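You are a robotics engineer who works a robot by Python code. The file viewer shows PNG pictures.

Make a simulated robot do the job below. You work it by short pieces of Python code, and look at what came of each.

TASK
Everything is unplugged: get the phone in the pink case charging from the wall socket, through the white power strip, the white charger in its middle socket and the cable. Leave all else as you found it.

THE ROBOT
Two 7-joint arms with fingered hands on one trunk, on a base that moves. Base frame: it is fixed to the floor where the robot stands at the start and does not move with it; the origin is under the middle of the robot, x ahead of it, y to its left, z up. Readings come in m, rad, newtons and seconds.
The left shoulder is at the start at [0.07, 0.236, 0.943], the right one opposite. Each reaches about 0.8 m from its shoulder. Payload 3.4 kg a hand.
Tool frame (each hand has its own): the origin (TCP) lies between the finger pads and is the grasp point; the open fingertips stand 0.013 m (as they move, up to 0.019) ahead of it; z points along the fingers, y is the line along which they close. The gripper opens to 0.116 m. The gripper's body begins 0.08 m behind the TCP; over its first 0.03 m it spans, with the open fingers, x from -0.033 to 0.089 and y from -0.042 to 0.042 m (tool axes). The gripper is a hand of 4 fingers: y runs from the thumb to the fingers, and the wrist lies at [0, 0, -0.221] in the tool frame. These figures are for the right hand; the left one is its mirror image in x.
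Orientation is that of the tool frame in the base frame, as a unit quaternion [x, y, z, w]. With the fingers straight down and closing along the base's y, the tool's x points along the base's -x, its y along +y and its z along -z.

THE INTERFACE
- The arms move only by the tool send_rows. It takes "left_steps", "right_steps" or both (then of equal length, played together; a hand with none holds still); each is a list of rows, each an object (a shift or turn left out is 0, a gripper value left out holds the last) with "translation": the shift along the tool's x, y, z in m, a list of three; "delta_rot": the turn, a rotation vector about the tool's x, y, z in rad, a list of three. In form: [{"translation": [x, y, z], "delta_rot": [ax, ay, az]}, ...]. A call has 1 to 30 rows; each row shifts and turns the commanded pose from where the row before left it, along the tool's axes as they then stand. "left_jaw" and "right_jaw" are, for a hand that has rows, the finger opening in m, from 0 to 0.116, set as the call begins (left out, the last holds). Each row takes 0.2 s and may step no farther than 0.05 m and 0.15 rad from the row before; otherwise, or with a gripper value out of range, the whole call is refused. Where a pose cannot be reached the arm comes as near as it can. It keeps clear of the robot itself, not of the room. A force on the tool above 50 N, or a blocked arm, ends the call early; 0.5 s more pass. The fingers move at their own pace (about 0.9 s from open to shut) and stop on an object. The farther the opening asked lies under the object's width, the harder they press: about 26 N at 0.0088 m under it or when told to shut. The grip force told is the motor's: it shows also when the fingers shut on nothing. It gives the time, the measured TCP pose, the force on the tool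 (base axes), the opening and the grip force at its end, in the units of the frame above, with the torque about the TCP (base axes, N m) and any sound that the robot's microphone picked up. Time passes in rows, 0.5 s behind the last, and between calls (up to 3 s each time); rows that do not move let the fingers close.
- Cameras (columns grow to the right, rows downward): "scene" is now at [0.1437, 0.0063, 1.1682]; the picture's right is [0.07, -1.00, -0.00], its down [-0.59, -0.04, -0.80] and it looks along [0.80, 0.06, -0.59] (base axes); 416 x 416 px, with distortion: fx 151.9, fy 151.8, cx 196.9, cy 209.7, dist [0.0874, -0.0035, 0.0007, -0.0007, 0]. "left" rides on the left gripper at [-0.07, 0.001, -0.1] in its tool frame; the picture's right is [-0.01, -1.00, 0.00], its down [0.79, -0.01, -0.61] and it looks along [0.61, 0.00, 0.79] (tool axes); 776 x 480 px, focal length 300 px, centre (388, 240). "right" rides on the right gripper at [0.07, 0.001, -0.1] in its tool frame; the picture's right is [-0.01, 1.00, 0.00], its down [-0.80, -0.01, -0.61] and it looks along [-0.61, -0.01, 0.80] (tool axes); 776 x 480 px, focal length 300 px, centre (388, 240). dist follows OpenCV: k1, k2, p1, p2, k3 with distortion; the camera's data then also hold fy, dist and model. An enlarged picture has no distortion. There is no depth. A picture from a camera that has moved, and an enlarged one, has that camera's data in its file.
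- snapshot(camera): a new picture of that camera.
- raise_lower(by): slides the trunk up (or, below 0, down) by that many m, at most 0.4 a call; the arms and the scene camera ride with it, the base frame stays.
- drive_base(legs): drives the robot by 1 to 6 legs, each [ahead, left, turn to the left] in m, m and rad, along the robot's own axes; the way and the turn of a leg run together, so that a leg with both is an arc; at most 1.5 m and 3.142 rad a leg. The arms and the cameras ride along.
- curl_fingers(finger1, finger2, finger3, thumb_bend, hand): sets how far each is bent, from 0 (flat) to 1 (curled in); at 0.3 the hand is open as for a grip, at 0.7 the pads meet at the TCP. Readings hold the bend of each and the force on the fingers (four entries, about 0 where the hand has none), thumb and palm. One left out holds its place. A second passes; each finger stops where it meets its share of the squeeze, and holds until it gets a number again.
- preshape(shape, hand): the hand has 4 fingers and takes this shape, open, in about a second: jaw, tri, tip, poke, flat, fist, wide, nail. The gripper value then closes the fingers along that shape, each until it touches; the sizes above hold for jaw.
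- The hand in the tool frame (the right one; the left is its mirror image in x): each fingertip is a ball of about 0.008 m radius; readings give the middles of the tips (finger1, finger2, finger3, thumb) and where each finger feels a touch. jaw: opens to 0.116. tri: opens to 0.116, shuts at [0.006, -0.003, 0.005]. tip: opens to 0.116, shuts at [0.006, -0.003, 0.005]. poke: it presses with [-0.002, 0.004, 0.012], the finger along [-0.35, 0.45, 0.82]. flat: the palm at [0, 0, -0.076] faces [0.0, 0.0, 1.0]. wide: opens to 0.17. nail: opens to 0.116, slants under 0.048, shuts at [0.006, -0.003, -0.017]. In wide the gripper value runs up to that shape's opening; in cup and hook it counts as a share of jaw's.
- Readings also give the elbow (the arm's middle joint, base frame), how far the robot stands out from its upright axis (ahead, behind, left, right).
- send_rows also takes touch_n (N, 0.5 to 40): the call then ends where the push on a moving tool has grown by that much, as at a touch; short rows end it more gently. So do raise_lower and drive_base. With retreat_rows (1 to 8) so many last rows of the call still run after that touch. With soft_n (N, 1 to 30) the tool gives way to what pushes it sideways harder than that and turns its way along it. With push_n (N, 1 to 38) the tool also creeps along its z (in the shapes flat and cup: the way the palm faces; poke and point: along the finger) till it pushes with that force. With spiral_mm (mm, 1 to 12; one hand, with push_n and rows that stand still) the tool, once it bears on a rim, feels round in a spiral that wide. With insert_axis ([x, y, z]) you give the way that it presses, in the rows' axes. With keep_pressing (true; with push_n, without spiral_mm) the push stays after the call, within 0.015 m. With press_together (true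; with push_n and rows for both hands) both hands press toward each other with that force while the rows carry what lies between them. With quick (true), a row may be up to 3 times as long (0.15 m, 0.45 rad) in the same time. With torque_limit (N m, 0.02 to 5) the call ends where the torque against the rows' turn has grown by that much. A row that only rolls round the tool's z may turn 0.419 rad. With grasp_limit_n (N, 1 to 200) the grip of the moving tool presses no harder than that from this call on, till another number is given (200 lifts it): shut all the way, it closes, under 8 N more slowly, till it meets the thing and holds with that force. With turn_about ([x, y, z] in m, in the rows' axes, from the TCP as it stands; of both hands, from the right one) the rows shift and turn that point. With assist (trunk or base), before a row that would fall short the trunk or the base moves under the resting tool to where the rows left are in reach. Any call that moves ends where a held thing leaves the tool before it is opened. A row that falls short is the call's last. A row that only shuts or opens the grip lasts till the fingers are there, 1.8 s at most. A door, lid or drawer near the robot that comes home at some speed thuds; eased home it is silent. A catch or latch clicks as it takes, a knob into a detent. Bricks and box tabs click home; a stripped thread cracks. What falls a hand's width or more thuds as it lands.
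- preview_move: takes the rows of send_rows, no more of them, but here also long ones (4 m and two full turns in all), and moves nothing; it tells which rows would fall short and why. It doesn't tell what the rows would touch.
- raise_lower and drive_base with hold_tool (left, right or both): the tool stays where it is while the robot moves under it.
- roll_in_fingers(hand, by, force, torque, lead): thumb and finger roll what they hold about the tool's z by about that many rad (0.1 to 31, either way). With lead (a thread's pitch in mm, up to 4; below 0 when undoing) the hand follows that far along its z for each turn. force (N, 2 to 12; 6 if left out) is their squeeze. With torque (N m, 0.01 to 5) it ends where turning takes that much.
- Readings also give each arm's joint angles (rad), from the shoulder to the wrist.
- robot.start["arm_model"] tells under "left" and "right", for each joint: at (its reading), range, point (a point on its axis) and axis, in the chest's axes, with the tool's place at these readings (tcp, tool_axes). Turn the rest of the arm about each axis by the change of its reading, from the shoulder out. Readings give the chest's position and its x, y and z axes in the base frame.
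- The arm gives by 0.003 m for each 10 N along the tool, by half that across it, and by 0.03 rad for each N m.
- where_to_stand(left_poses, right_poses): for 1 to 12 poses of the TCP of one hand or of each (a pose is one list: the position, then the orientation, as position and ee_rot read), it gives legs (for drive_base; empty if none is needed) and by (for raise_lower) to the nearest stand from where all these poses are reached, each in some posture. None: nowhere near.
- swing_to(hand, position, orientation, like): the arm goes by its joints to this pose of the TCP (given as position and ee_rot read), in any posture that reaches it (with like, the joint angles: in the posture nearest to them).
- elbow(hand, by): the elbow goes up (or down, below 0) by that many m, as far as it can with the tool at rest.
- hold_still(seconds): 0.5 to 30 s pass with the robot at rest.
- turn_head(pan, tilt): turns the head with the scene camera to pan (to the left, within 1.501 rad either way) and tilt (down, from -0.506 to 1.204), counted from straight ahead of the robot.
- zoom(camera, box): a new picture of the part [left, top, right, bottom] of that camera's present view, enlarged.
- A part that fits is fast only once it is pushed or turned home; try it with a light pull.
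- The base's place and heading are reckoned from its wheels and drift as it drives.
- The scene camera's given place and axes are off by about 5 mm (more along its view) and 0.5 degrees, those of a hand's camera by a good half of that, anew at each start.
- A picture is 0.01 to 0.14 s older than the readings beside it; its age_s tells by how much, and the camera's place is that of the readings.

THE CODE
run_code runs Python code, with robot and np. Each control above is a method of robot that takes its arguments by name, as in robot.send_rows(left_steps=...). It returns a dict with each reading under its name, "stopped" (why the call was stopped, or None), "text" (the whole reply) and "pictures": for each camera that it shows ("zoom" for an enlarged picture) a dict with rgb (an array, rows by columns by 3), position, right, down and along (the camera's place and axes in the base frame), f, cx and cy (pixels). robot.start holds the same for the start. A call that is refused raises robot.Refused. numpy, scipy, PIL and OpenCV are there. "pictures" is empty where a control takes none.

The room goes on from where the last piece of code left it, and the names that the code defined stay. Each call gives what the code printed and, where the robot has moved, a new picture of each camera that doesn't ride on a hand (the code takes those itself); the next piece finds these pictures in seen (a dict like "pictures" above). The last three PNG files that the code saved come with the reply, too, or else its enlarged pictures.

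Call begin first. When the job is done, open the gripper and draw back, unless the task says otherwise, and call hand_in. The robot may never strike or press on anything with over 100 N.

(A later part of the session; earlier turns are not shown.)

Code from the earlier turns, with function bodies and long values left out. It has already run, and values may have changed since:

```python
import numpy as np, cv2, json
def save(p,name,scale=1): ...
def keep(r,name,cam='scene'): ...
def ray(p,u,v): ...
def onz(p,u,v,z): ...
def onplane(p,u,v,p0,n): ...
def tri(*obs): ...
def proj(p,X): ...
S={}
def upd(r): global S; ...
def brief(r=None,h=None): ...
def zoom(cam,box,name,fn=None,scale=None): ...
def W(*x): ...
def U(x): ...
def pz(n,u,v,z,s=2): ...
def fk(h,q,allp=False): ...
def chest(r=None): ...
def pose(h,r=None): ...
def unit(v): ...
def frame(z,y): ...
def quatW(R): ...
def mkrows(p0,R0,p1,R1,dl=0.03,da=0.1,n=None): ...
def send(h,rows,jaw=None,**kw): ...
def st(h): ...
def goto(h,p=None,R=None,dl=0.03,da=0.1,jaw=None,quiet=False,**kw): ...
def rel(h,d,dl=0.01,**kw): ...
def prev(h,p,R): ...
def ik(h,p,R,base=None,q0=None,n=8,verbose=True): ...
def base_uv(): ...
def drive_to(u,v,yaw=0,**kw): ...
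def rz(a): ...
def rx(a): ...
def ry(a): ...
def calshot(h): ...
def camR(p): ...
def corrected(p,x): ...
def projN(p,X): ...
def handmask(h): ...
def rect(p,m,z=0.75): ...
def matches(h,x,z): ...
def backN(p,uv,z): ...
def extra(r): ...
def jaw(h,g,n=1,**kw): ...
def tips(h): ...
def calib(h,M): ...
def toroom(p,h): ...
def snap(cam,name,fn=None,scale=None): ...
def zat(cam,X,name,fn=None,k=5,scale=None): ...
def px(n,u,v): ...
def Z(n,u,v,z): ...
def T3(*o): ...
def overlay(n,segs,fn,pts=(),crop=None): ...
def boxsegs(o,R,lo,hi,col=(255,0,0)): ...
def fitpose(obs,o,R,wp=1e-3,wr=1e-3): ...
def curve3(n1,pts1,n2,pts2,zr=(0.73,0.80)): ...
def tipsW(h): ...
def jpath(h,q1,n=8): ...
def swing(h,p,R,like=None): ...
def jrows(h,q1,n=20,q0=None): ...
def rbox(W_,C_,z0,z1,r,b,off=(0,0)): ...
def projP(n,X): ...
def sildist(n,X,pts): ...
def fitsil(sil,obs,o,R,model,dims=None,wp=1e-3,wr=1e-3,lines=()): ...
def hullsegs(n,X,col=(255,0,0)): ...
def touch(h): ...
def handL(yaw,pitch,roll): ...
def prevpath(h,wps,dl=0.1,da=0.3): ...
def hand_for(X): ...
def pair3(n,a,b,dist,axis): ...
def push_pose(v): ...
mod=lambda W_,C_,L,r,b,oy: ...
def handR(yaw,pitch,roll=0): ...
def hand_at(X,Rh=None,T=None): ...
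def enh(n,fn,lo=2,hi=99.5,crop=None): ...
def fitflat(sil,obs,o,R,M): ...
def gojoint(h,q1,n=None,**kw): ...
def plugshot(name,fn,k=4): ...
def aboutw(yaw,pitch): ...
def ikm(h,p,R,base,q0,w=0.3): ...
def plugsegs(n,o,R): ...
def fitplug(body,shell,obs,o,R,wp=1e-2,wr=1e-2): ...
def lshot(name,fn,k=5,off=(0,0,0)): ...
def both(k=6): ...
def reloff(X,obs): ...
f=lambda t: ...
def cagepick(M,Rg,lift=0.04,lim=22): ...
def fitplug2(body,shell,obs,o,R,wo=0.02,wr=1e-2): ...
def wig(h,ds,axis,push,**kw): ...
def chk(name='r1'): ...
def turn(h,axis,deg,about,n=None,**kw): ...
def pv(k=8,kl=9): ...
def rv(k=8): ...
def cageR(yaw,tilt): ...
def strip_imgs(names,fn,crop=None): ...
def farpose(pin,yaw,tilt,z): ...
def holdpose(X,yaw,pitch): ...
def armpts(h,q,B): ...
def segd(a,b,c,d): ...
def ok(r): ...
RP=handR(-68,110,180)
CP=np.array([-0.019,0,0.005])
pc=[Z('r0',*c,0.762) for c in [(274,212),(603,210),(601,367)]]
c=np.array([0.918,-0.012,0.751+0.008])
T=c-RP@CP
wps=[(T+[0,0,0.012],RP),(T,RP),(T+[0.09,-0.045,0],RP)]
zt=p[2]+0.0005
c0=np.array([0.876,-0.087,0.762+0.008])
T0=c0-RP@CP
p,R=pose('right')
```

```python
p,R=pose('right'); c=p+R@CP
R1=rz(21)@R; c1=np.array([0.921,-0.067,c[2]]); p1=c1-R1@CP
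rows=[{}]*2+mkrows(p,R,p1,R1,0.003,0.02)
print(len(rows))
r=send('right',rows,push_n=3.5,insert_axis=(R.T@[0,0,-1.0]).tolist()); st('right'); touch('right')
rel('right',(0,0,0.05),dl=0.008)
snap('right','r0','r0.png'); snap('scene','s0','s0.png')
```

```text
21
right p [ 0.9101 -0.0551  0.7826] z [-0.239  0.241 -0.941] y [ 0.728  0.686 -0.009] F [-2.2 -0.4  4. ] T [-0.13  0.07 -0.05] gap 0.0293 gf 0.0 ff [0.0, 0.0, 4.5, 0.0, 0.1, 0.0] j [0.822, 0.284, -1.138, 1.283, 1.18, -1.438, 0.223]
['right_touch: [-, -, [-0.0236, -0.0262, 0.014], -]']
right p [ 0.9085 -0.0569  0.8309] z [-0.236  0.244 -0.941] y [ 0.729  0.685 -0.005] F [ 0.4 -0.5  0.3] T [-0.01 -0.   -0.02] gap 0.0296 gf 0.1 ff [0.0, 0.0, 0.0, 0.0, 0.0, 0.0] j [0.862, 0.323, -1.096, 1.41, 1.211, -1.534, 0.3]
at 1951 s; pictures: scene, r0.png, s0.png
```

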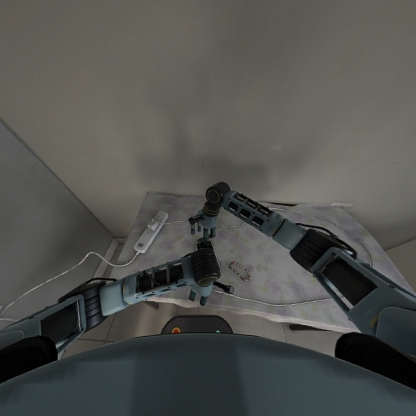

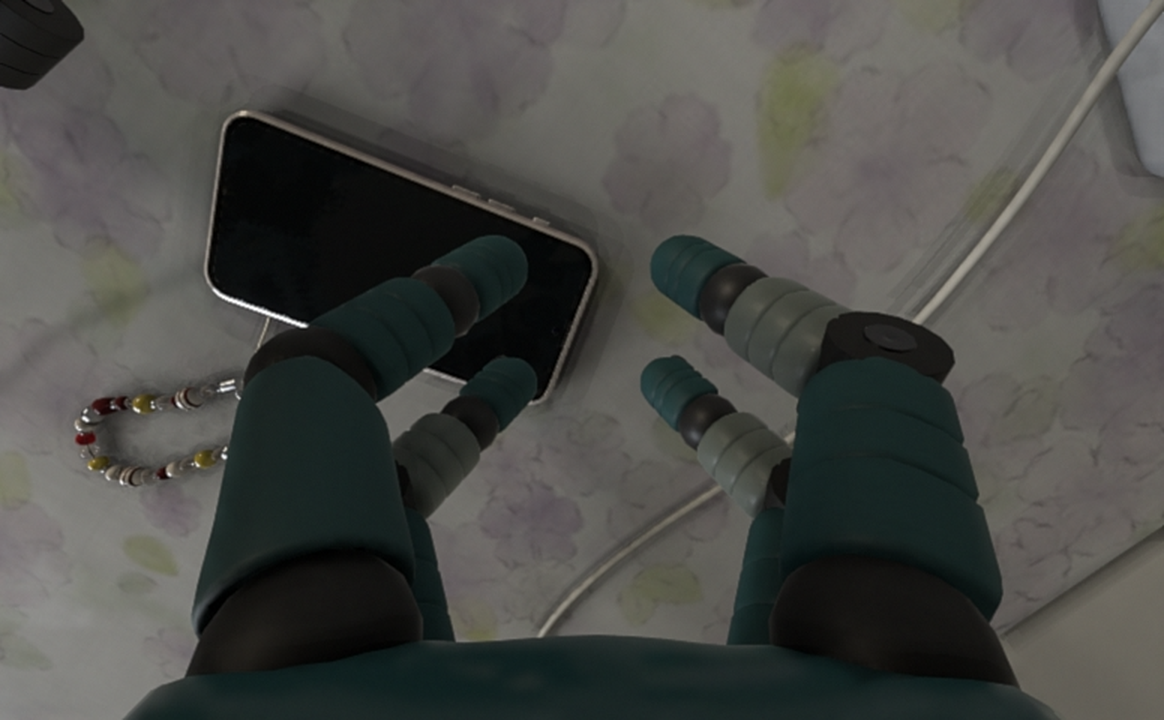

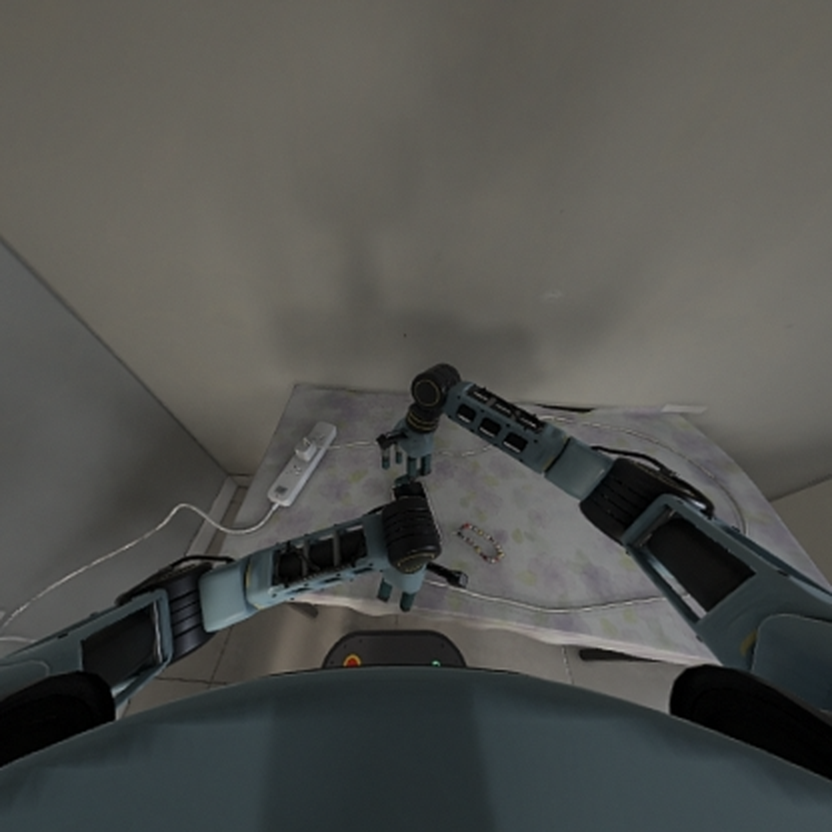

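```python
pc=[Z('r0',*c,0.762) for c in [(228,105),(603,248),(545,410),(200,288)]]; print(np.round(pc,4))
C=np.mean(pc,0); d=pc[1]+pc[2]-pc[0]-pc[3]; yw=np.degrees(np.arctan2(d[1],d[0])); ax=unit(d); print(C,yw)
print('button end',(Z('r0',452,187,0.758)-C)@ax,'string',(Z('r0',267,318,0.758)-C)@ax)
RP=handR(yw,115,180); c0=C-ax*0.005; c0[2]=0.751+0.009; T0=c0-RP@CP; print(T0)
wps=[(T0+[0.02,0,0.07],RP),(T0,RP),(T0+[0.05,0.01,0],rz(20)@RP)]; prevpath('right',wps)
ql=np.array(S['left_joint angles']); B=tuple(base_uv())
for m,q,e in ik('right',T0,RP,n=1):
    a,ta=armpts('left',ql,B); b,tb=armpts('right',q,B)
    print('   clr',round(segd(a[3],a[5],b[3],b[5]),3),round(segd(a[5],ta,b[3],b[5]),3),round(segd(a[5],ta,b[5],tb),3))
```

```text
[[ 0.7661 -0.0936  0.762 ]
 [ 0.8989 -0.0377  0.762 ]
 [ 0.928  -0.1046  0.762 ]
 [ 0.791  -0.1601  0.762 ]]
[ 0.846 -0.099  0.762] 22.427294797547503
button end 0.009892218210030387 string -0.0492466539907849
[ 0.8274 -0.1067  0.7726]
8 every row is in reach
  margin 0.51 [ 1.14  0.26 -1.73  1.33  1.56 -1.5  -0.71] elbow [ 0.82 -0.34  1.09]
   clr 0.177 0.177 0.113
at 1954 s; pictures: scene
```

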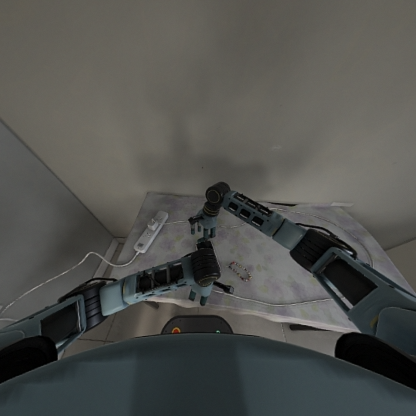

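```python
goto('left',(0.708,-0.098,0.797),None,dl=0.004,quiet=True)
c0=C-ax*0.010; c0[2]=0.751+0.009; T0=c0-RP@CP
r=goto('right',T0+[0.03,0.01,0.07],RP,jaw=0.092,dl=0.015,da=0.08,quiet=True)
r=goto('right',T0+[0,0,0.018],RP,dl=0.006,touch_n=4)
snap('right','r0','r0.png')
```

```text
right p [ 0.8232 -0.1088  0.791 ] z [-0.396 -0.171 -0.902] y [-0.388  0.922 -0.005] F [ 0.1 -0.3  0.1] T [ 0.03 -0.    0.02] gap 0.0927 gf 0.1 ff [0.0, 0.0, 0.0, 0.0, 0.0, 0.0] j [0.935, 0.283, -1.412, 1.403, 1.309, -1.731, -0.7]
   err [ 0.0004 -0.0002  0.0004] [-0.008  0.008  0.007]
at 1962 s; pictures: scene, r0.png
```

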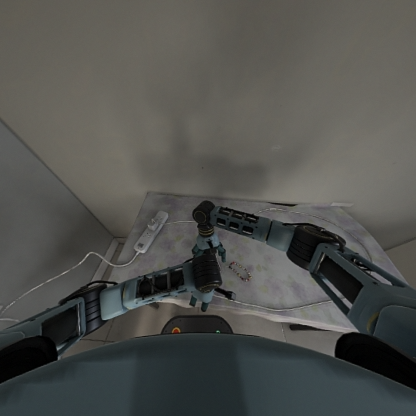

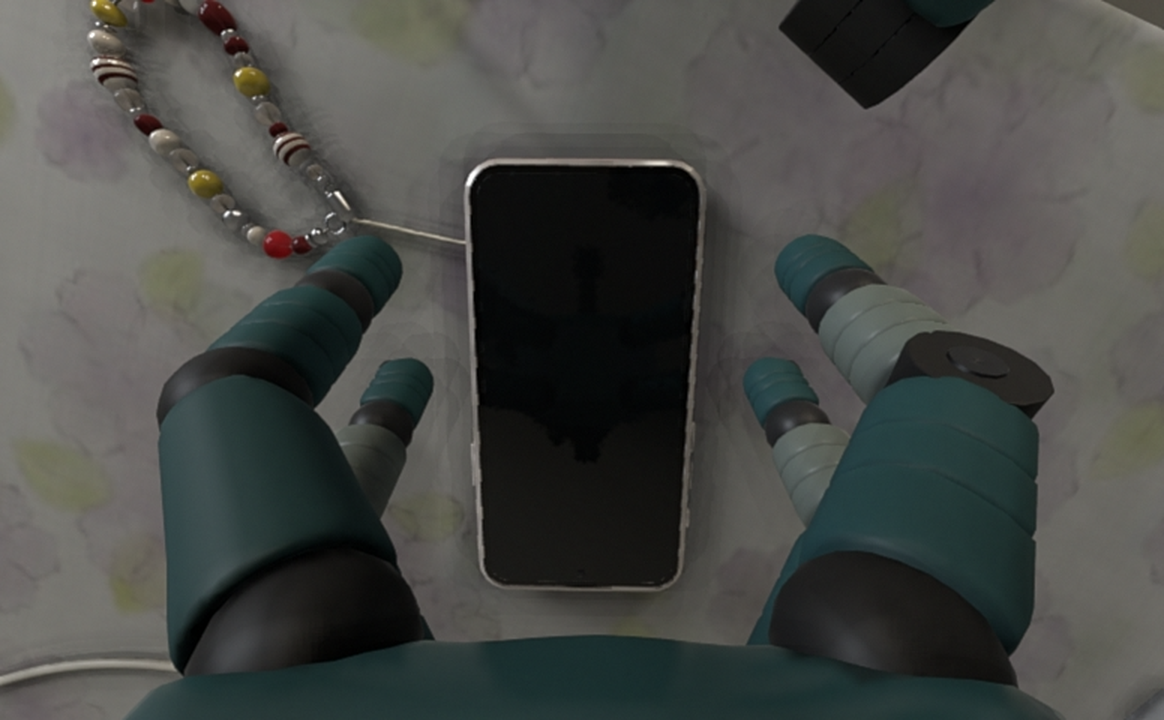

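```python
p,R=pose('right'); c=p+R@CP
print('buttons ahead of pinch mm',[round(1000*((Z('r0',*uv,0.757)-c)*[1,1,0])@ax,1) for uv in [(473,443),(693,421)]])
r=rel('right',(0,0,-0.022),dl=0.002,touch_n=3)
rel('right',(0,0,0.001))
jaw('right',0.066,8,grasp_limit_n=8); st('right'); touch('right')
snap('right','r0','r0.png')
```

```text
buttons ahead of pinch mm [np.float64(26.3), np.float64(17.9)]
STOPPED: stopped in row 11 (right hand): the force on the tool changed by as much as was asked; the commanded pose now lies on the row's line, as far along as the tool got
  >> stopped in row 11 (right hand): the force on the tool changed by as much as was asked; the commanded pose now lies on the row's line, as far along as the tool got
right p [ 0.8244 -0.1093  0.7696] z [-0.393 -0.168 -0.904] y [-0.388  0.922 -0.003] F [-0.1  0.3 -0.5] T [-0.01  0.03  0.01] gap 0.0927 gf 0.1 ff [0.0, 0.0, 0.0, 0.0, 0.0, 0.0] j [0.911, 0.267, -1.428, 1.353, 1.285, -1.695, -0.731]
right p [ 0.8242 -0.1092  0.7699] z [-0.393 -0.168 -0.904] y [-0.388  0.922 -0.003] F [-0.5 -0.3  0.5] T [ 0.02 -0.03 -0.03] gap 0.0927 gf 0.1 ff [0.0, 0.0, 0.0, 0.0, 0.0, 0.0] j [0.911, 0.267, -1.428, 1.353, 1.285, -1.696, -0.731]
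right p [ 0.8241 -0.1095  0.77  ] z [-0.396 -0.168 -0.903] y [-0.384  0.923 -0.004] F [-0.3  0.  -0.9] T [-0.02  0.03 -0.01] gap 0.0674 gf 0.0 ff [0.1, 5.8, 6.0, 0.1, 0.0, 0.2] j [0.911, 0.267, -1.428, 1.354, 1.285, -1.696, -0.73]
['right_touch: [-, [-0.0186, 0.0377, 0.0037], [-0.0192, -0.0382, 0.0034], -]']
at 1972 s; pictures: scene, r0.png
```

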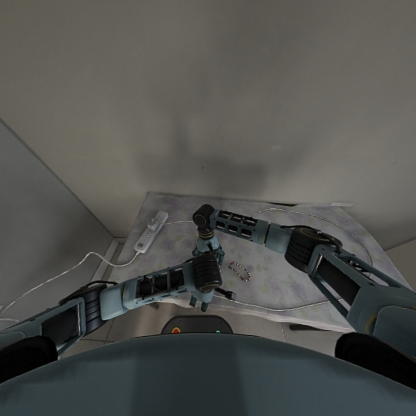

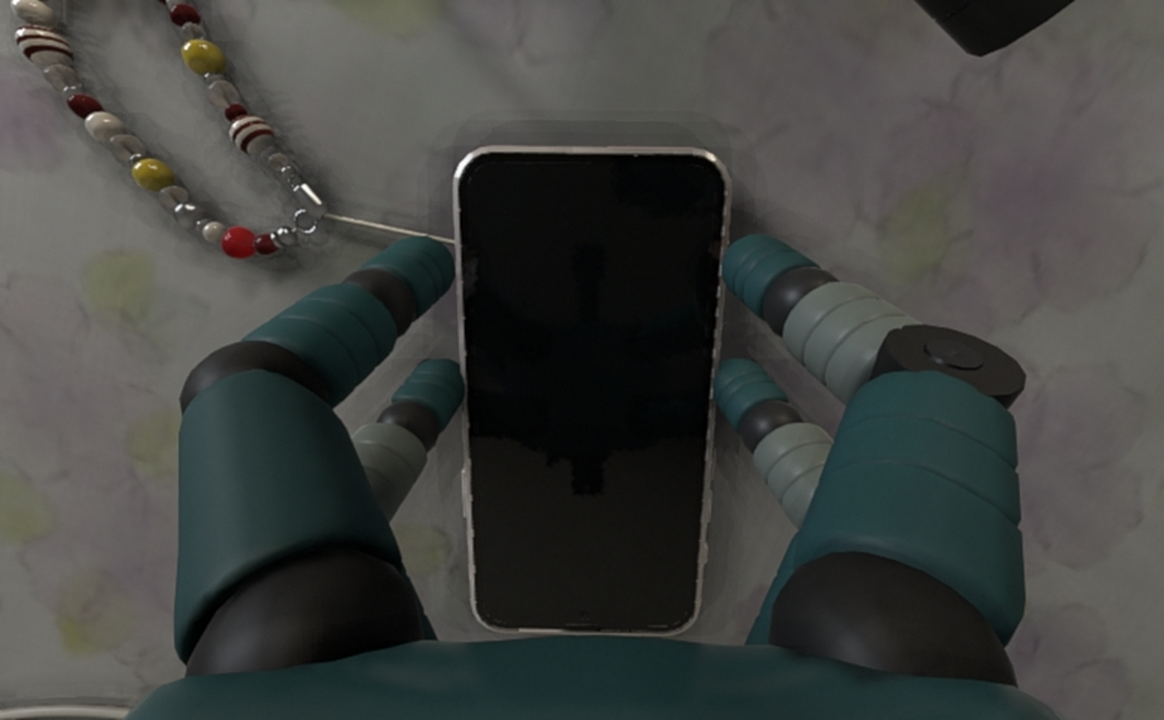

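```python
p,R=pose('right'); c=p+R@CP
R1=rz(21)@R; a1=rz(21)@ax; c1=np.array([0.897,-0.087,c[2]+0.0005])-0.010*a1; p1=c1-R1@CP
prevpath('right',[(p1,R1)])
r=goto('right',p1,R1,dl=0.003,da=0.02,touch_n=6); touch('right')
jaw('right',0.09,5,grasp_limit_n=200)
rel('right',(0,0,0.05),dl=0.008)
snap('right','r0','r0.png'); snap('scene','s0','s0.png')
```

```text
2 every row is in reach
right p [ 0.8782 -0.1038  0.772 ] z [-0.305 -0.298 -0.905] y [-0.69   0.723 -0.005] F [-0.8  0.1 -1.1] T [0.03 0.06 0.04] gap 0.0672 gf 0.1 ff [0.0, 15.5, 15.3, 0.0, 0.0, 0.0] j [1.018, 0.087, -1.496, 1.047, 1.23, -1.73, -1.185]
   err [-0.0006  0.0004  0.0015] [ 0.001 -0.004  0.001]
['right_touch: [-, [-0.0197, 0.038, 0.0058], [-0.0186, -0.038, 0.0049], -]']
right p [ 0.8787 -0.101   0.8235] z [-0.306 -0.296 -0.905] y [-0.689  0.725 -0.004] F [-0.8 -0.2 -0.6] T [ 0.02  0.02 -0.02] gap 0.0909 gf 0.2 ff [0.0, 0.1, 0.0, 0.0, 0.0, 0.1] j [1.073, 0.143, -1.438, 1.201, 1.276, -1.843, -1.112]
at 1980 s; pictures: scene, r0.png, s0.png
```

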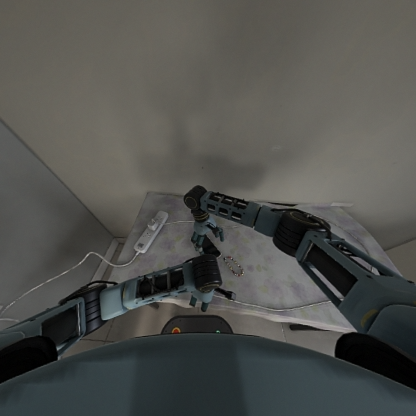

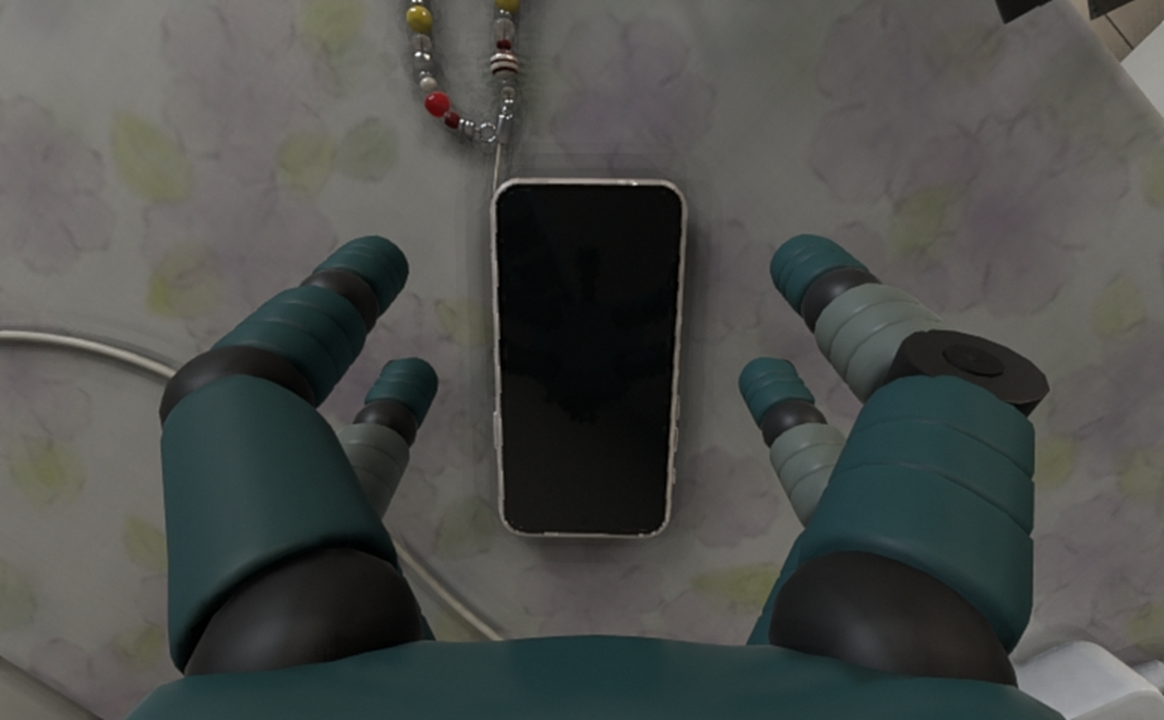

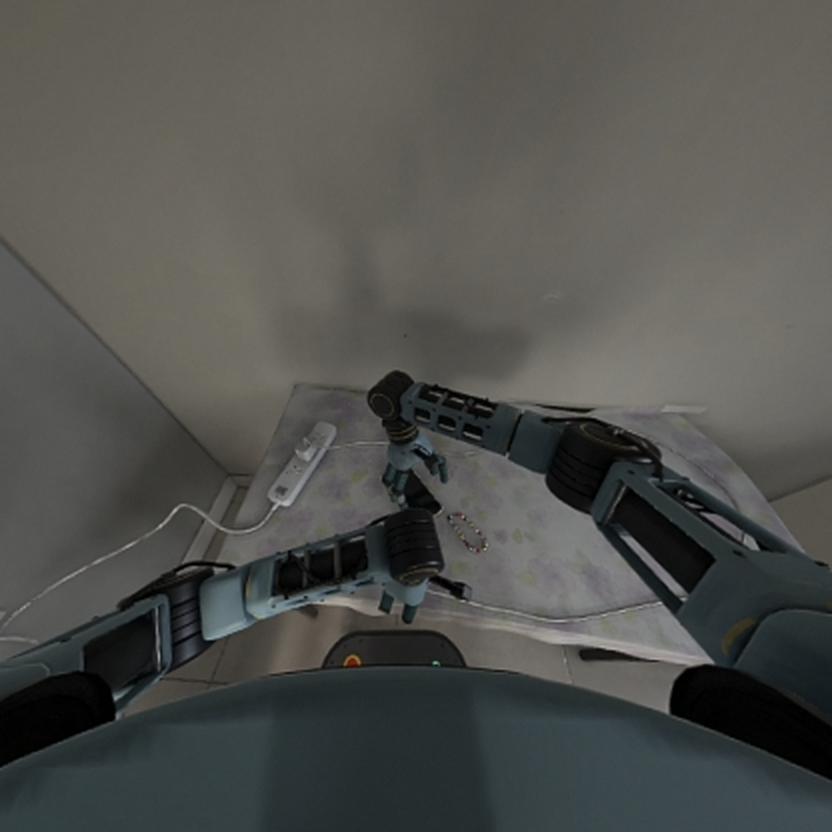

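```python
pc=[Z('r0',*c,0.762) for c in [(490,178),(688,180),(669,537),(502,535)]]; print(np.round(pc,4))
C=np.mean(pc,0); d=pc[2]+pc[3]-pc[0]-pc[1]; ywp=np.degrees(np.arctan2(d[1],d[0])); EU=unit(d*[1,1,0]); EV=np.cross([0,0,1],EU); PORT=(pc[0]+pc[1])/2; print(C,ywp,PORT,np.linalg.norm(d)/2)
for uv in [(497,135),(505,65),(507,2),(436,104),(418,15)]:
    X=Z('r0',*uv,0.756); print(X.round(3),((X-PORT)@EU*1000).round(),((X-PORT)@EV*1000).round())
X=Z('s0',484,549,0.756); print(X.round(3),((X-PORT)@EU*1000).round(),((X-PORT)@EV*1000).round())
```

```text
[[ 0.8656 -0.1637  0.762 ]
 [ 0.8163 -0.1102  0.762 ]
 [ 0.9235 -0.0103  0.762 ]
 [ 0.9732 -0.0638  0.762 ]]
[ 0.8947 -0.087   0.762 ] 42.92414623706834 [ 0.8409 -0.1369  0.762 ] 0.14668434404933636
[ 0.852 -0.173  0.756] -16.0 -34.0
[ 0.833 -0.186  0.756] -40.0 -31.0
[ 0.817 -0.199  0.756] -60.0 -29.0
[ 0.86  -0.197  0.756] -27.0 -57.0
[ 0.842 -0.22   0.756] -55.0 -61.0
[ 0.803 -0.241  0.756] -99.0 -51.0
at 1980 s; pictures: none, as the robot has not moved
```

```python
RS=cageR(ywp,20); print(RS[:,2],RS[:,1]@EV)
T=PORT-0.056*EU+0.0*EV; T[2]=0.78
rel('right',(0.02,-0.03,0.04),dl=0.02)
wps=[(T+[0.03,-0.03,0.07],RS),(T,RS)]; prevpath('right',wps)
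r=goto('right',*wps[0],jaw=0.004,grasp_limit_n=10,dl=0.015,da=0.06,quiet=True)
if ok(r): r=goto('right',*wps[1],dl=0.008,touch_n=4)
snap('right','r0','r0.png')
```

```text
[-0.2329  0.2504 -0.9397] 0.9396926207859081
right p [ 0.8993 -0.1334  0.8632] z [-0.305 -0.295 -0.906] y [-0.689  0.725 -0.004] F [ 0.1  0.  -0.1] T [ 0.05  0.02 -0.01] gap 0.0909 gf 0.1 ff [0.0, 0.0, 0.0, 0.1, 0.0, 0.0] j [1.223, 0.264, -1.522, 1.3, 1.44, -1.84, -1.119]
3 every row is in reach
right p [ 0.7974 -0.1753  0.779 ] z [-0.236  0.249 -0.939] y [-0.636  0.691  0.343] F [ 0.6 -1.1 -1.1] T [ 0.   -0.02  0.  ] gap 0.0024 gf 0.0 ff [0.0, 0.0, 0.1, 0.1, 0.0, 0.1] j [0.836, 0.888, -1.466, 1.974, 1.281, -1.168, -1.136]
   err [-0.0025 -0.0002 -0.001 ] [-0.002  0.005 -0.003]
at 1988 s; pictures: scene, r0.png
```

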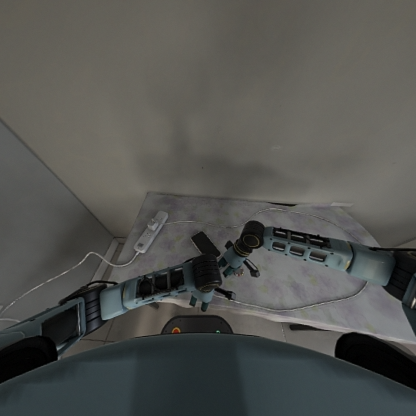

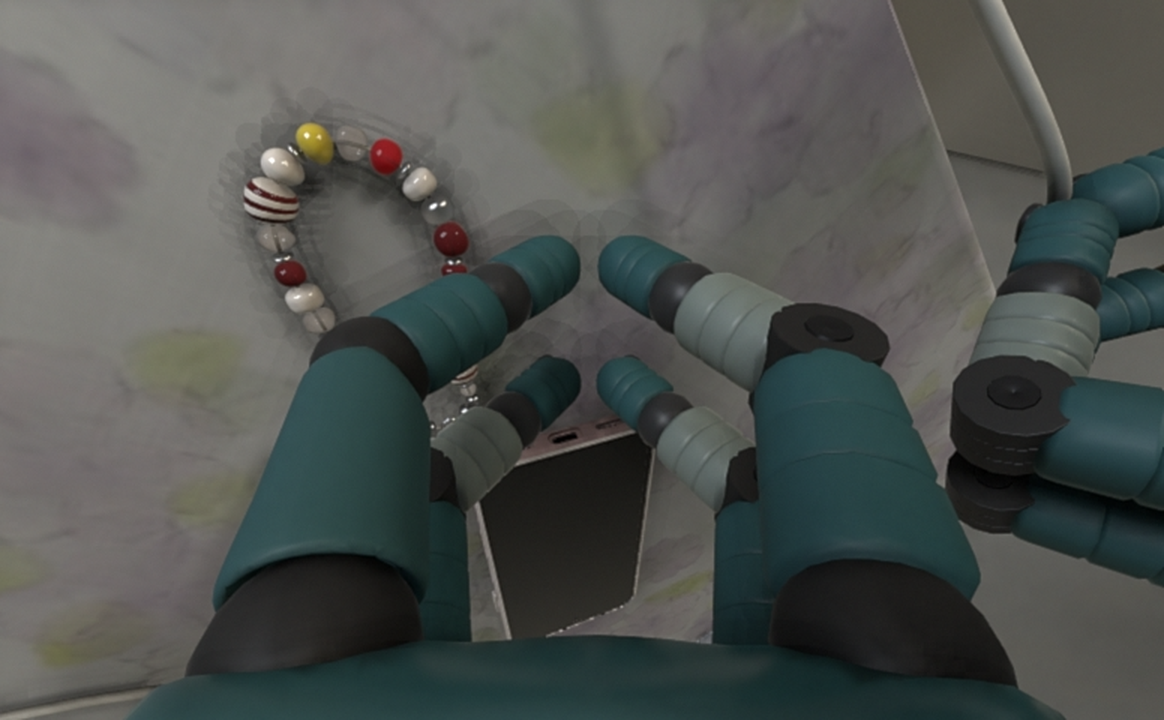

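```python
RS=cageR(ywp,6)
r=goto('right',T+0.003*EV,RS,dl=0.004,da=0.04,quiet=True)
r=rel('right',(0,0,-0.02),dl=0.002,touch_n=3)
rel('right',(0,0,0.001))
r=rel('right',-EV*0.042,dl=0.003,touch_n=4)
rel('right',EV*0.012,dl=0.004); rel('right',(0,0,0.05),dl=0.01)
snap('right','r0','r0.png')
```

```text
STOPPED: stopped in row 9 (right hand): the force on the tool changed by as much as was asked; the commanded pose now lies on the row's line, as far along as the tool got
  >> stopped in row 9 (right hand): the force on the tool changed by as much as was asked; the commanded pose now lies on the row's line, as far along as the tool got
right p [ 0.7987 -0.1745  0.7661] z [-0.073  0.077 -0.994] y [-0.681  0.725  0.106] F [ 0.3 -0.5  0.2] T [ 0.01 -0.01  0.04] gap 0.0033 gf 0.1 ff [0.0, 0.0, 0.1, 0.0, 0.0, 0.1] j [0.857, 0.784, -1.548, 2.023, 0.979, -1.304, -0.888]
right p [ 0.7986 -0.1745  0.7661] z [-0.073  0.077 -0.994] y [-0.681  0.725  0.106] F [ 0.1 -0.7 -0.6] T [ 0.02 -0.01 -0.01] gap 0.0033 gf 0.1 ff [0.0, 0.0, 0.0, 0.1, 0.1, 0.0] j [0.857, 0.784, -1.548, 2.023, 0.979, -1.304, -0.89]
right p [ 0.8269 -0.2034  0.7667] z [-0.074  0.079 -0.994] y [-0.679  0.726  0.108] F [0.1 1.1 0.5] T [0.02 0.   0.04] gap 0.0034 gf 0.0 ff [0.1, 0.0, 0.1, 0.1, 0.0, 0.0] j [0.874, 0.866, -1.52, 1.981, 1.047, -1.264, -1.016]
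right p [ 0.8182 -0.1947  0.7666] z [-0.071  0.078 -0.994] y [-0.679  0.726  0.106] F [ 0.3  0.1 -0.3] T [ 0.01 -0.01 -0.03] gap 0.0033 gf 0.1 ff [0.0, 0.0, 0.1, 0.1, 0.0, 0.1] j [0.869, 0.843, -1.525, 1.993, 1.028, -1.278, -0.981]
right p [ 0.8199 -0.1943  0.8177] z [-0.071  0.078 -0.994] y [-0.679  0.726  0.106] F [ 0.7  0.  -0.6] T [0.04 0.01 0.01] gap 0.0033 gf 0.1 ff [0.0, 0.1, 0.0, 0.0, 0.1, 0.1] j [0.934, 0.888, -1.464, 2.114, 1.11, -1.381, -0.948]
at 1999 s; pictures: scene, r0.png
```

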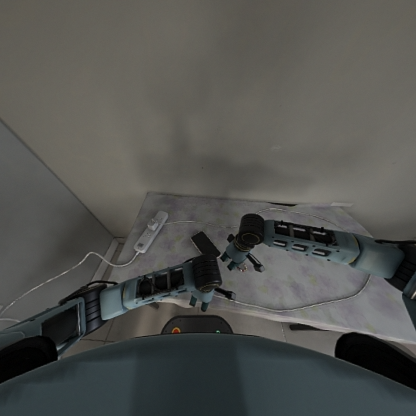

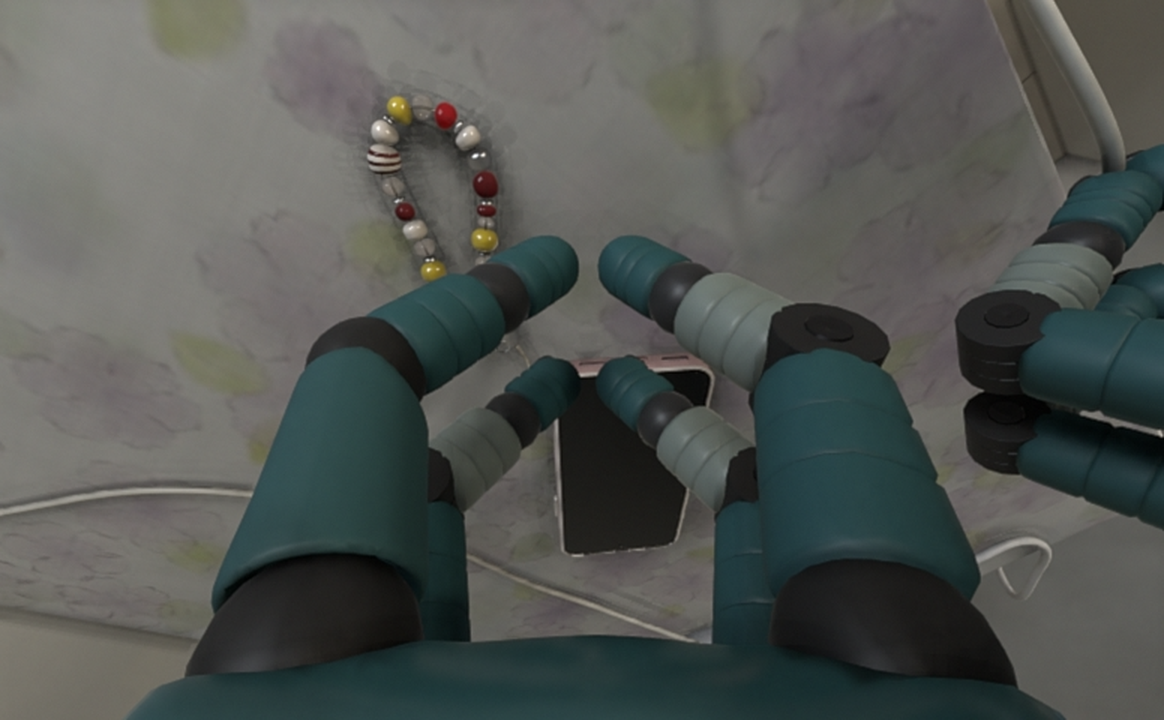

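```python
RV=cageR(10,-20)
rel('right',(0,0,0.05),dl=0.02)
r=goto('right',(0.86,-0.5,0.88),RV,quiet=True)
r=goto('left',(0.775,-0.115,0.797),handL(70,90,180),dl=0.004,da=0.025)
r=drive_to(0.49,-0.2,-0.05,hold_tool='left'); st('left'); st('right')
snap('scene','s0','s0.png'); snap('left','l0','l0.png')
```

```text
right p [ 0.8201 -0.1946  0.8665] z [-0.069  0.079 -0.994] y [-0.679  0.726  0.105] F [-0.8 -0.4  0.4] T [-0.02 -0.02  0.04] gap 0.0033 gf 0.1 ff [0.0, 0.1, 0.0, 0.0, 0.2, 0.0] j [1.002, 0.92, -1.393, 2.208, 1.213, -1.48, -0.915]
left p [ 0.7754 -0.114   0.7978] z [ 0.002  0.001 -1.   ] y [ 0.939 -0.345  0.001] F [ 0.   0.  -0.4] T [ 0.04 -0.02 -0.04] gap 0.0001 gf 23.7 ff [0.0, 0.1, 0.1, 0.1, 0.0, 0.1] j [0.511, 0.101, -1.227, 1.759, 0.527, -1.815, 0.815]
   err [0.0004 0.001  0.0008] [ 0.001 -0.002 -0.003]
base [ 0.4922 -0.192  -0.04    1.2041]
left p [ 0.7736 -0.1145  0.7965] z [ 0.  0. -1.] y [ 0.939 -0.345  0.   ] F [-0.5 -0.4  0.3] T [0.01 0.03 0.01] gap 0.0001 gf 24.0 ff [0.0, 0.0, 0.0, 0.0, 0.0, 0.1] j [0.311, 0.6, -1.061, 2.201, 0.569, -1.775, 0.897]
right p [ 0.8025 -0.6547  0.8799] z [-0.01  -0.339 -0.941] y [ 0.018  0.941 -0.339] F [ 0.8 -0.7  0.4] T [-0.   -0.03  0.  ] gap 0.0033 gf 0.0 ff [0.1, 0.1, 0.0, 0.0, 0.0, 0.1] j [0.915, 1.63, -1.339, 2.204, 1.052, -1.419, -0.901]
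at 2011 s; pictures: scene, s0.png, l0.png
```

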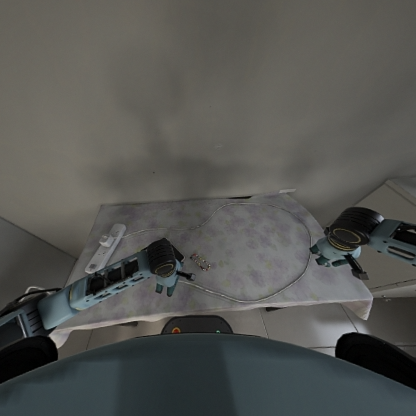

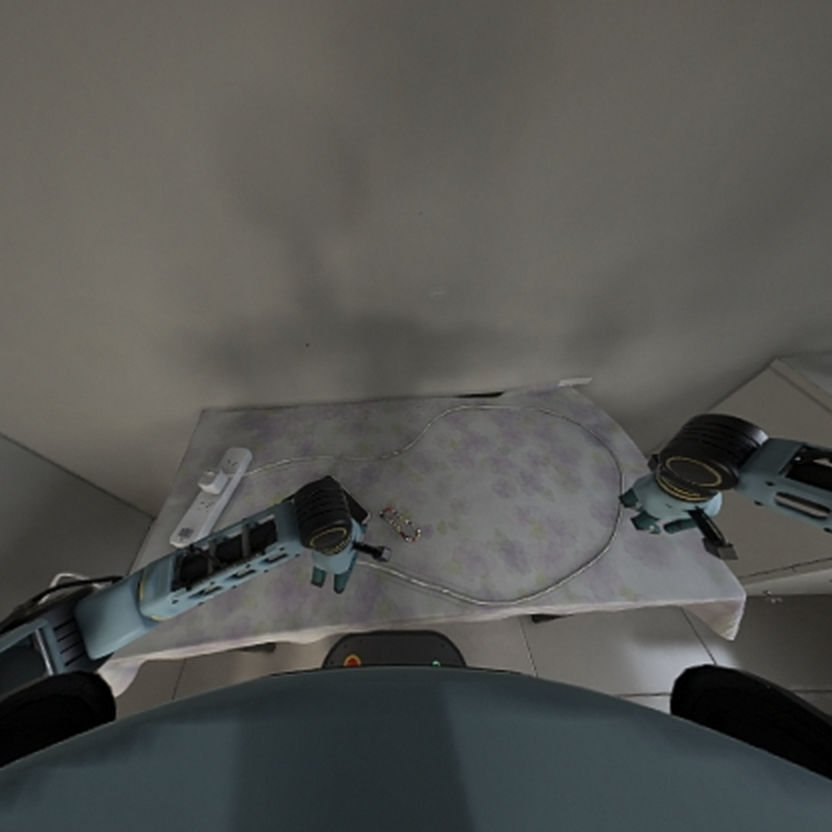

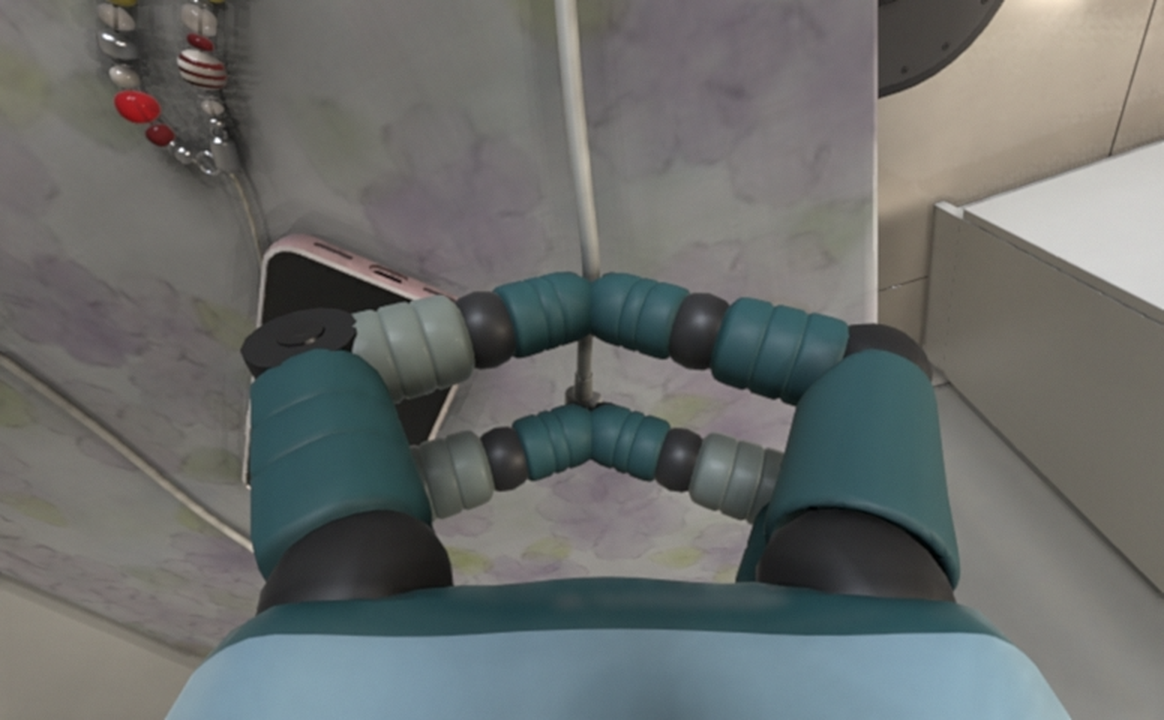

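```python
for uv in [(490,604),(560,585),(610,545),(622,500),(610,450),(560,417)]: print(Z('s0',*uv,0.753).round(3))
RV=cageR(5,-20)
wps=[((0.86,-0.62,0.785),RV),((0.86,-0.62,0.768),RV),((0.93,-0.75,0.768),RV),((0.97,-0.80,0.768),RV)]; prevpath('right',wps)
r=goto('right',*wps[0],dl=0.015)
if ok(r):
    r=rel('right',(0,0,-0.026),dl=0.002,touch_n=3)
    zt=pose('right')[0][2]+0.0007; print(zt)
    if zt<0.772:
        r=goto('right',(0.915,-0.735,zt),RV,dl=0.005,touch_n=5)
        T=PORT-0.066*EU; T[2]=0.785
        r=goto('left',T,handL(55,90,180),dl=0.004,da=0.025)
snap('scene','s0','s0.png')
```

```text
[ 0.705 -0.378  0.753]
[ 0.732 -0.514  0.753]
[ 0.8   -0.639  0.753]
[ 0.892 -0.711  0.753]
[ 1.019 -0.748  0.753]
[ 1.127 -0.671  0.753]
6 every row is in reach
right p [ 0.8597 -0.6185  0.7875] z [ 0.031 -0.34  -0.94 ] y [-0.077  0.937 -0.341] F [-0.4  0.2  0.4] T [ 0.02  0.02 -0.01] gap 0.0033 gf 0.0 ff [0.0, 0.1, 0.0, 0.0, 0.0, 0.0] j [0.822, 1.265, -1.401, 1.906, 0.86, -1.344, -0.885]
   err [-0.0003  0.0015  0.0025] [ 0.001 -0.003 -0.005]
STOPPED: stopped in row 12 (right hand): the force on the tool changed by as much as was asked; the commanded pose now lies on the row's line, as far along as the tool got
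  >> stopped in row 12 (right hand): the force on the tool changed by as much as was asked; the commanded pose now lies on the row's line, as far along as the tool got
right p [ 0.8592 -0.6191  0.767 ] z [ 0.033 -0.341 -0.939] y [-0.076  0.936 -0.343] F [-0.   0.2  0.7] T [0.04 0.03 0.04] gap 0.0033 gf 0.2 ff [0.0, 0.1, 0.1, 0.0, 0.0, 0.0] j [0.794, 1.23, -1.412, 1.854, 0.833, -1.306, -0.88]
0.7677
right p [ 0.9172 -0.7338  0.7675] z [ 0.032 -0.338 -0.941] y [-0.087  0.937 -0.339] F [-0.3  1.   3. ] T [ 0.06 -0.01 -0.02] gap 0.0038 gf 0.1 ff [0.0, 0.1, 0.1, 0.0, 0.1, 0.1] j [0.845, 1.178, -1.34, 1.388, 0.997, -1.147, -1.311]
   err [ 0.0022  0.0012 -0.0002] [ 0.003 -0.001  0.005]
left p [ 0.7906 -0.1822  0.7852] z [-0.006 -0.002 -1.   ] y [ 0.821 -0.571 -0.004] F [-0.8  0.7 -0.6] T [-0.01 -0.   -0.03] gap 0.0001 gf 23.7 ff [0.0, 0.0, 0.0, 0.0, 0.0, 0.1] j [0.442, 0.37, -1.176, 1.969, 0.564, -1.77, 0.698]
   err [-0.002  -0.0003  0.0002] [-0.002  0.006  0.003]
at 2026 s; pictures: scene, s0.png
```

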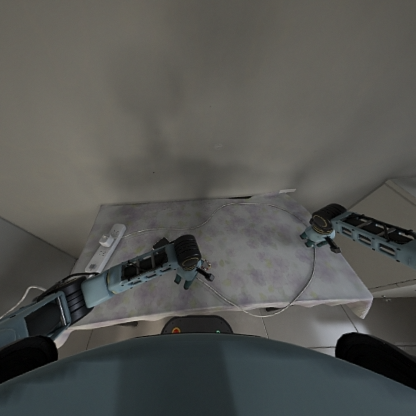

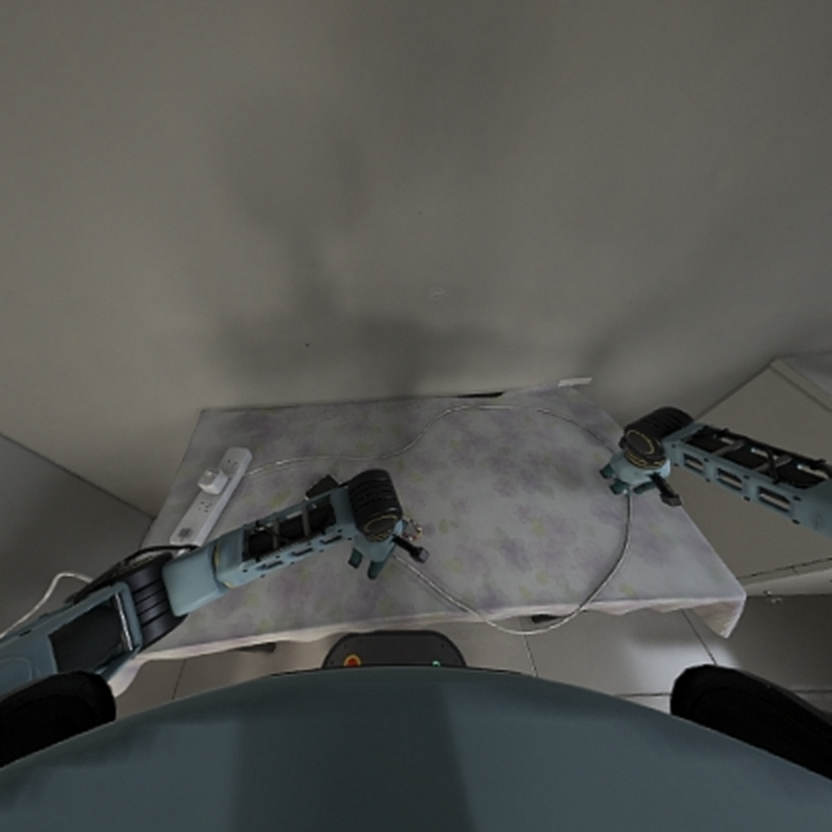

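```python
wp=((1.0,-0.79,zt),RV); prevpath('right',[wp])
r=goto('right',*wp,dl=0.005,touch_n=6); touch('right')
snap('scene','s0','s0.png'); snap('right','r0','r0.png')
```

```text
1 every row is in reach
right p [ 0.9999 -0.7912  0.7661] z [ 0.023 -0.341 -0.94 ] y [-0.078  0.937 -0.342] F [-1.7  1.   3.7] T [ 0.06 -0.01  0.04] gap 0.0041 gf 0.1 ff [0.1, 0.2, 0.0, 0.0, 0.0, 0.0] j [1.014, 0.742, -1.271, 0.529, 1.07, -1.079, -1.785]
   err [-0.0001 -0.0012 -0.0016] [-0.     0.005 -0.006]
[]
at 2031 s; pictures: scene, s0.png, r0.png
```

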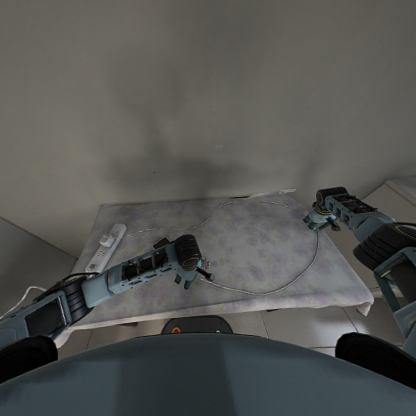

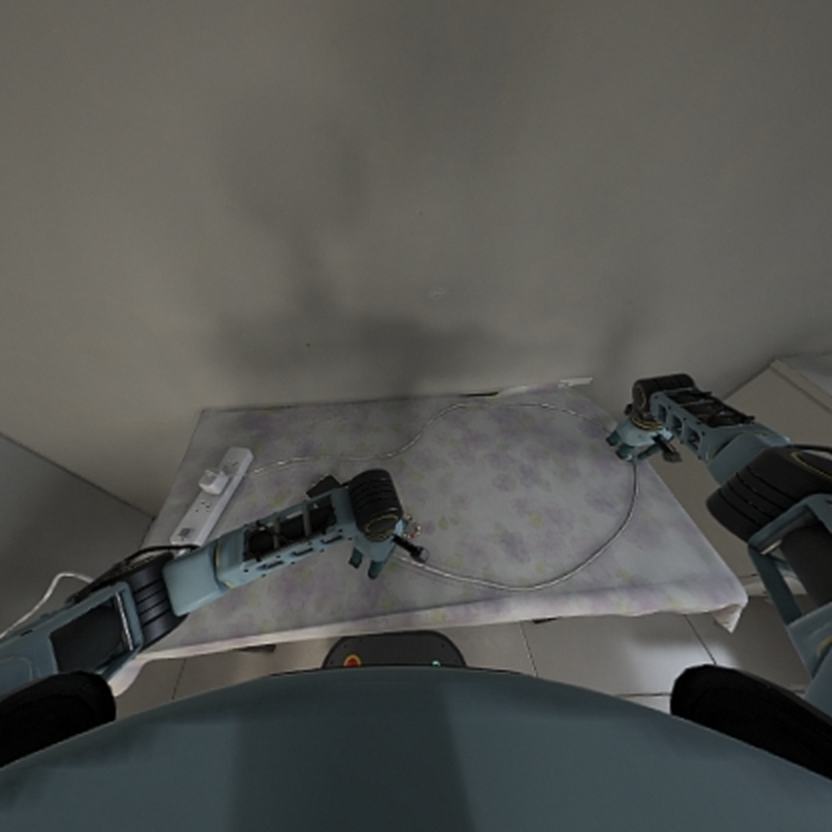

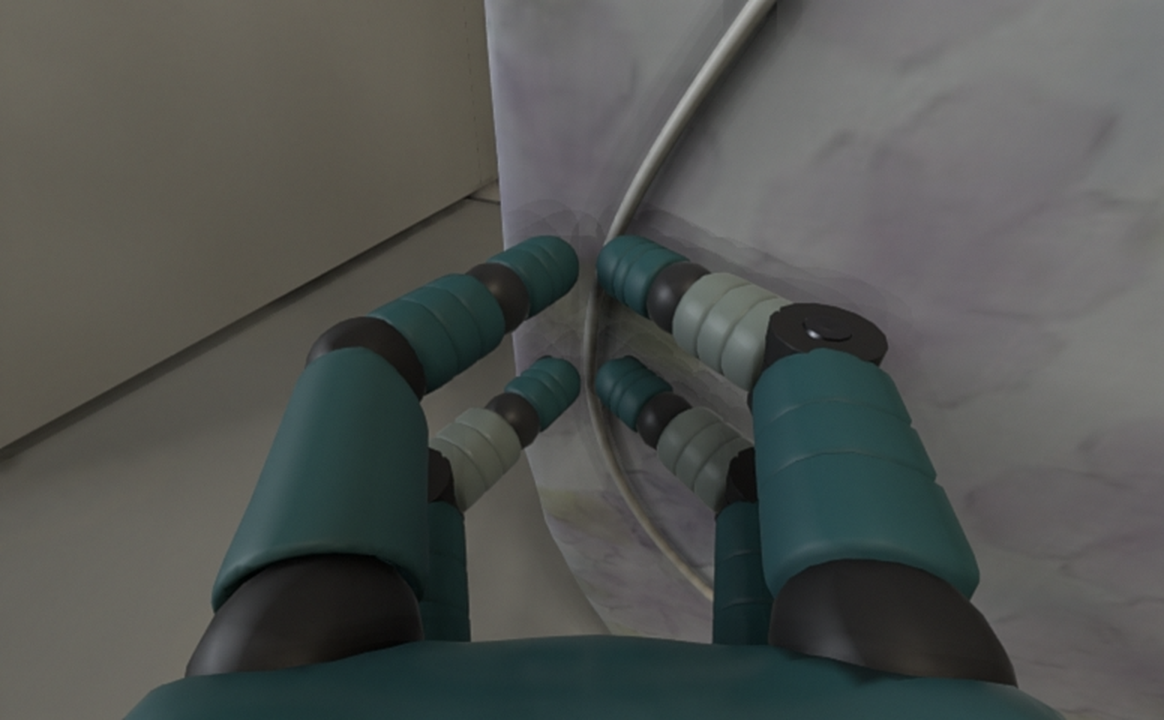

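```python
r=goto('right',(0.975,-0.74,zt+0.002),RV,dl=0.003,quiet=True)
rel('right',(-0.03,0.03,0.08),dl=0.015)
upd(robot.hold_still(seconds=2))
snap('scene','s0','s0.png'); snap('left','l0','l0.png')
```

```text
right p [ 0.9442 -0.7101  0.8505] z [ 0.031 -0.344 -0.939] y [-0.087  0.935 -0.345] F [-0.3 -0.3  1.3] T [ 0.03 -0.    0.01] gap 0.004 gf 0.1 ff [0.1, 0.1, 0.0, 0.1, 0.0, 0.0] j [1.016, 1.208, -1.311, 1.524, 1.033, -1.382, -1.307]
at 2043 s; pictures: scene, s0.png, l0.png
```

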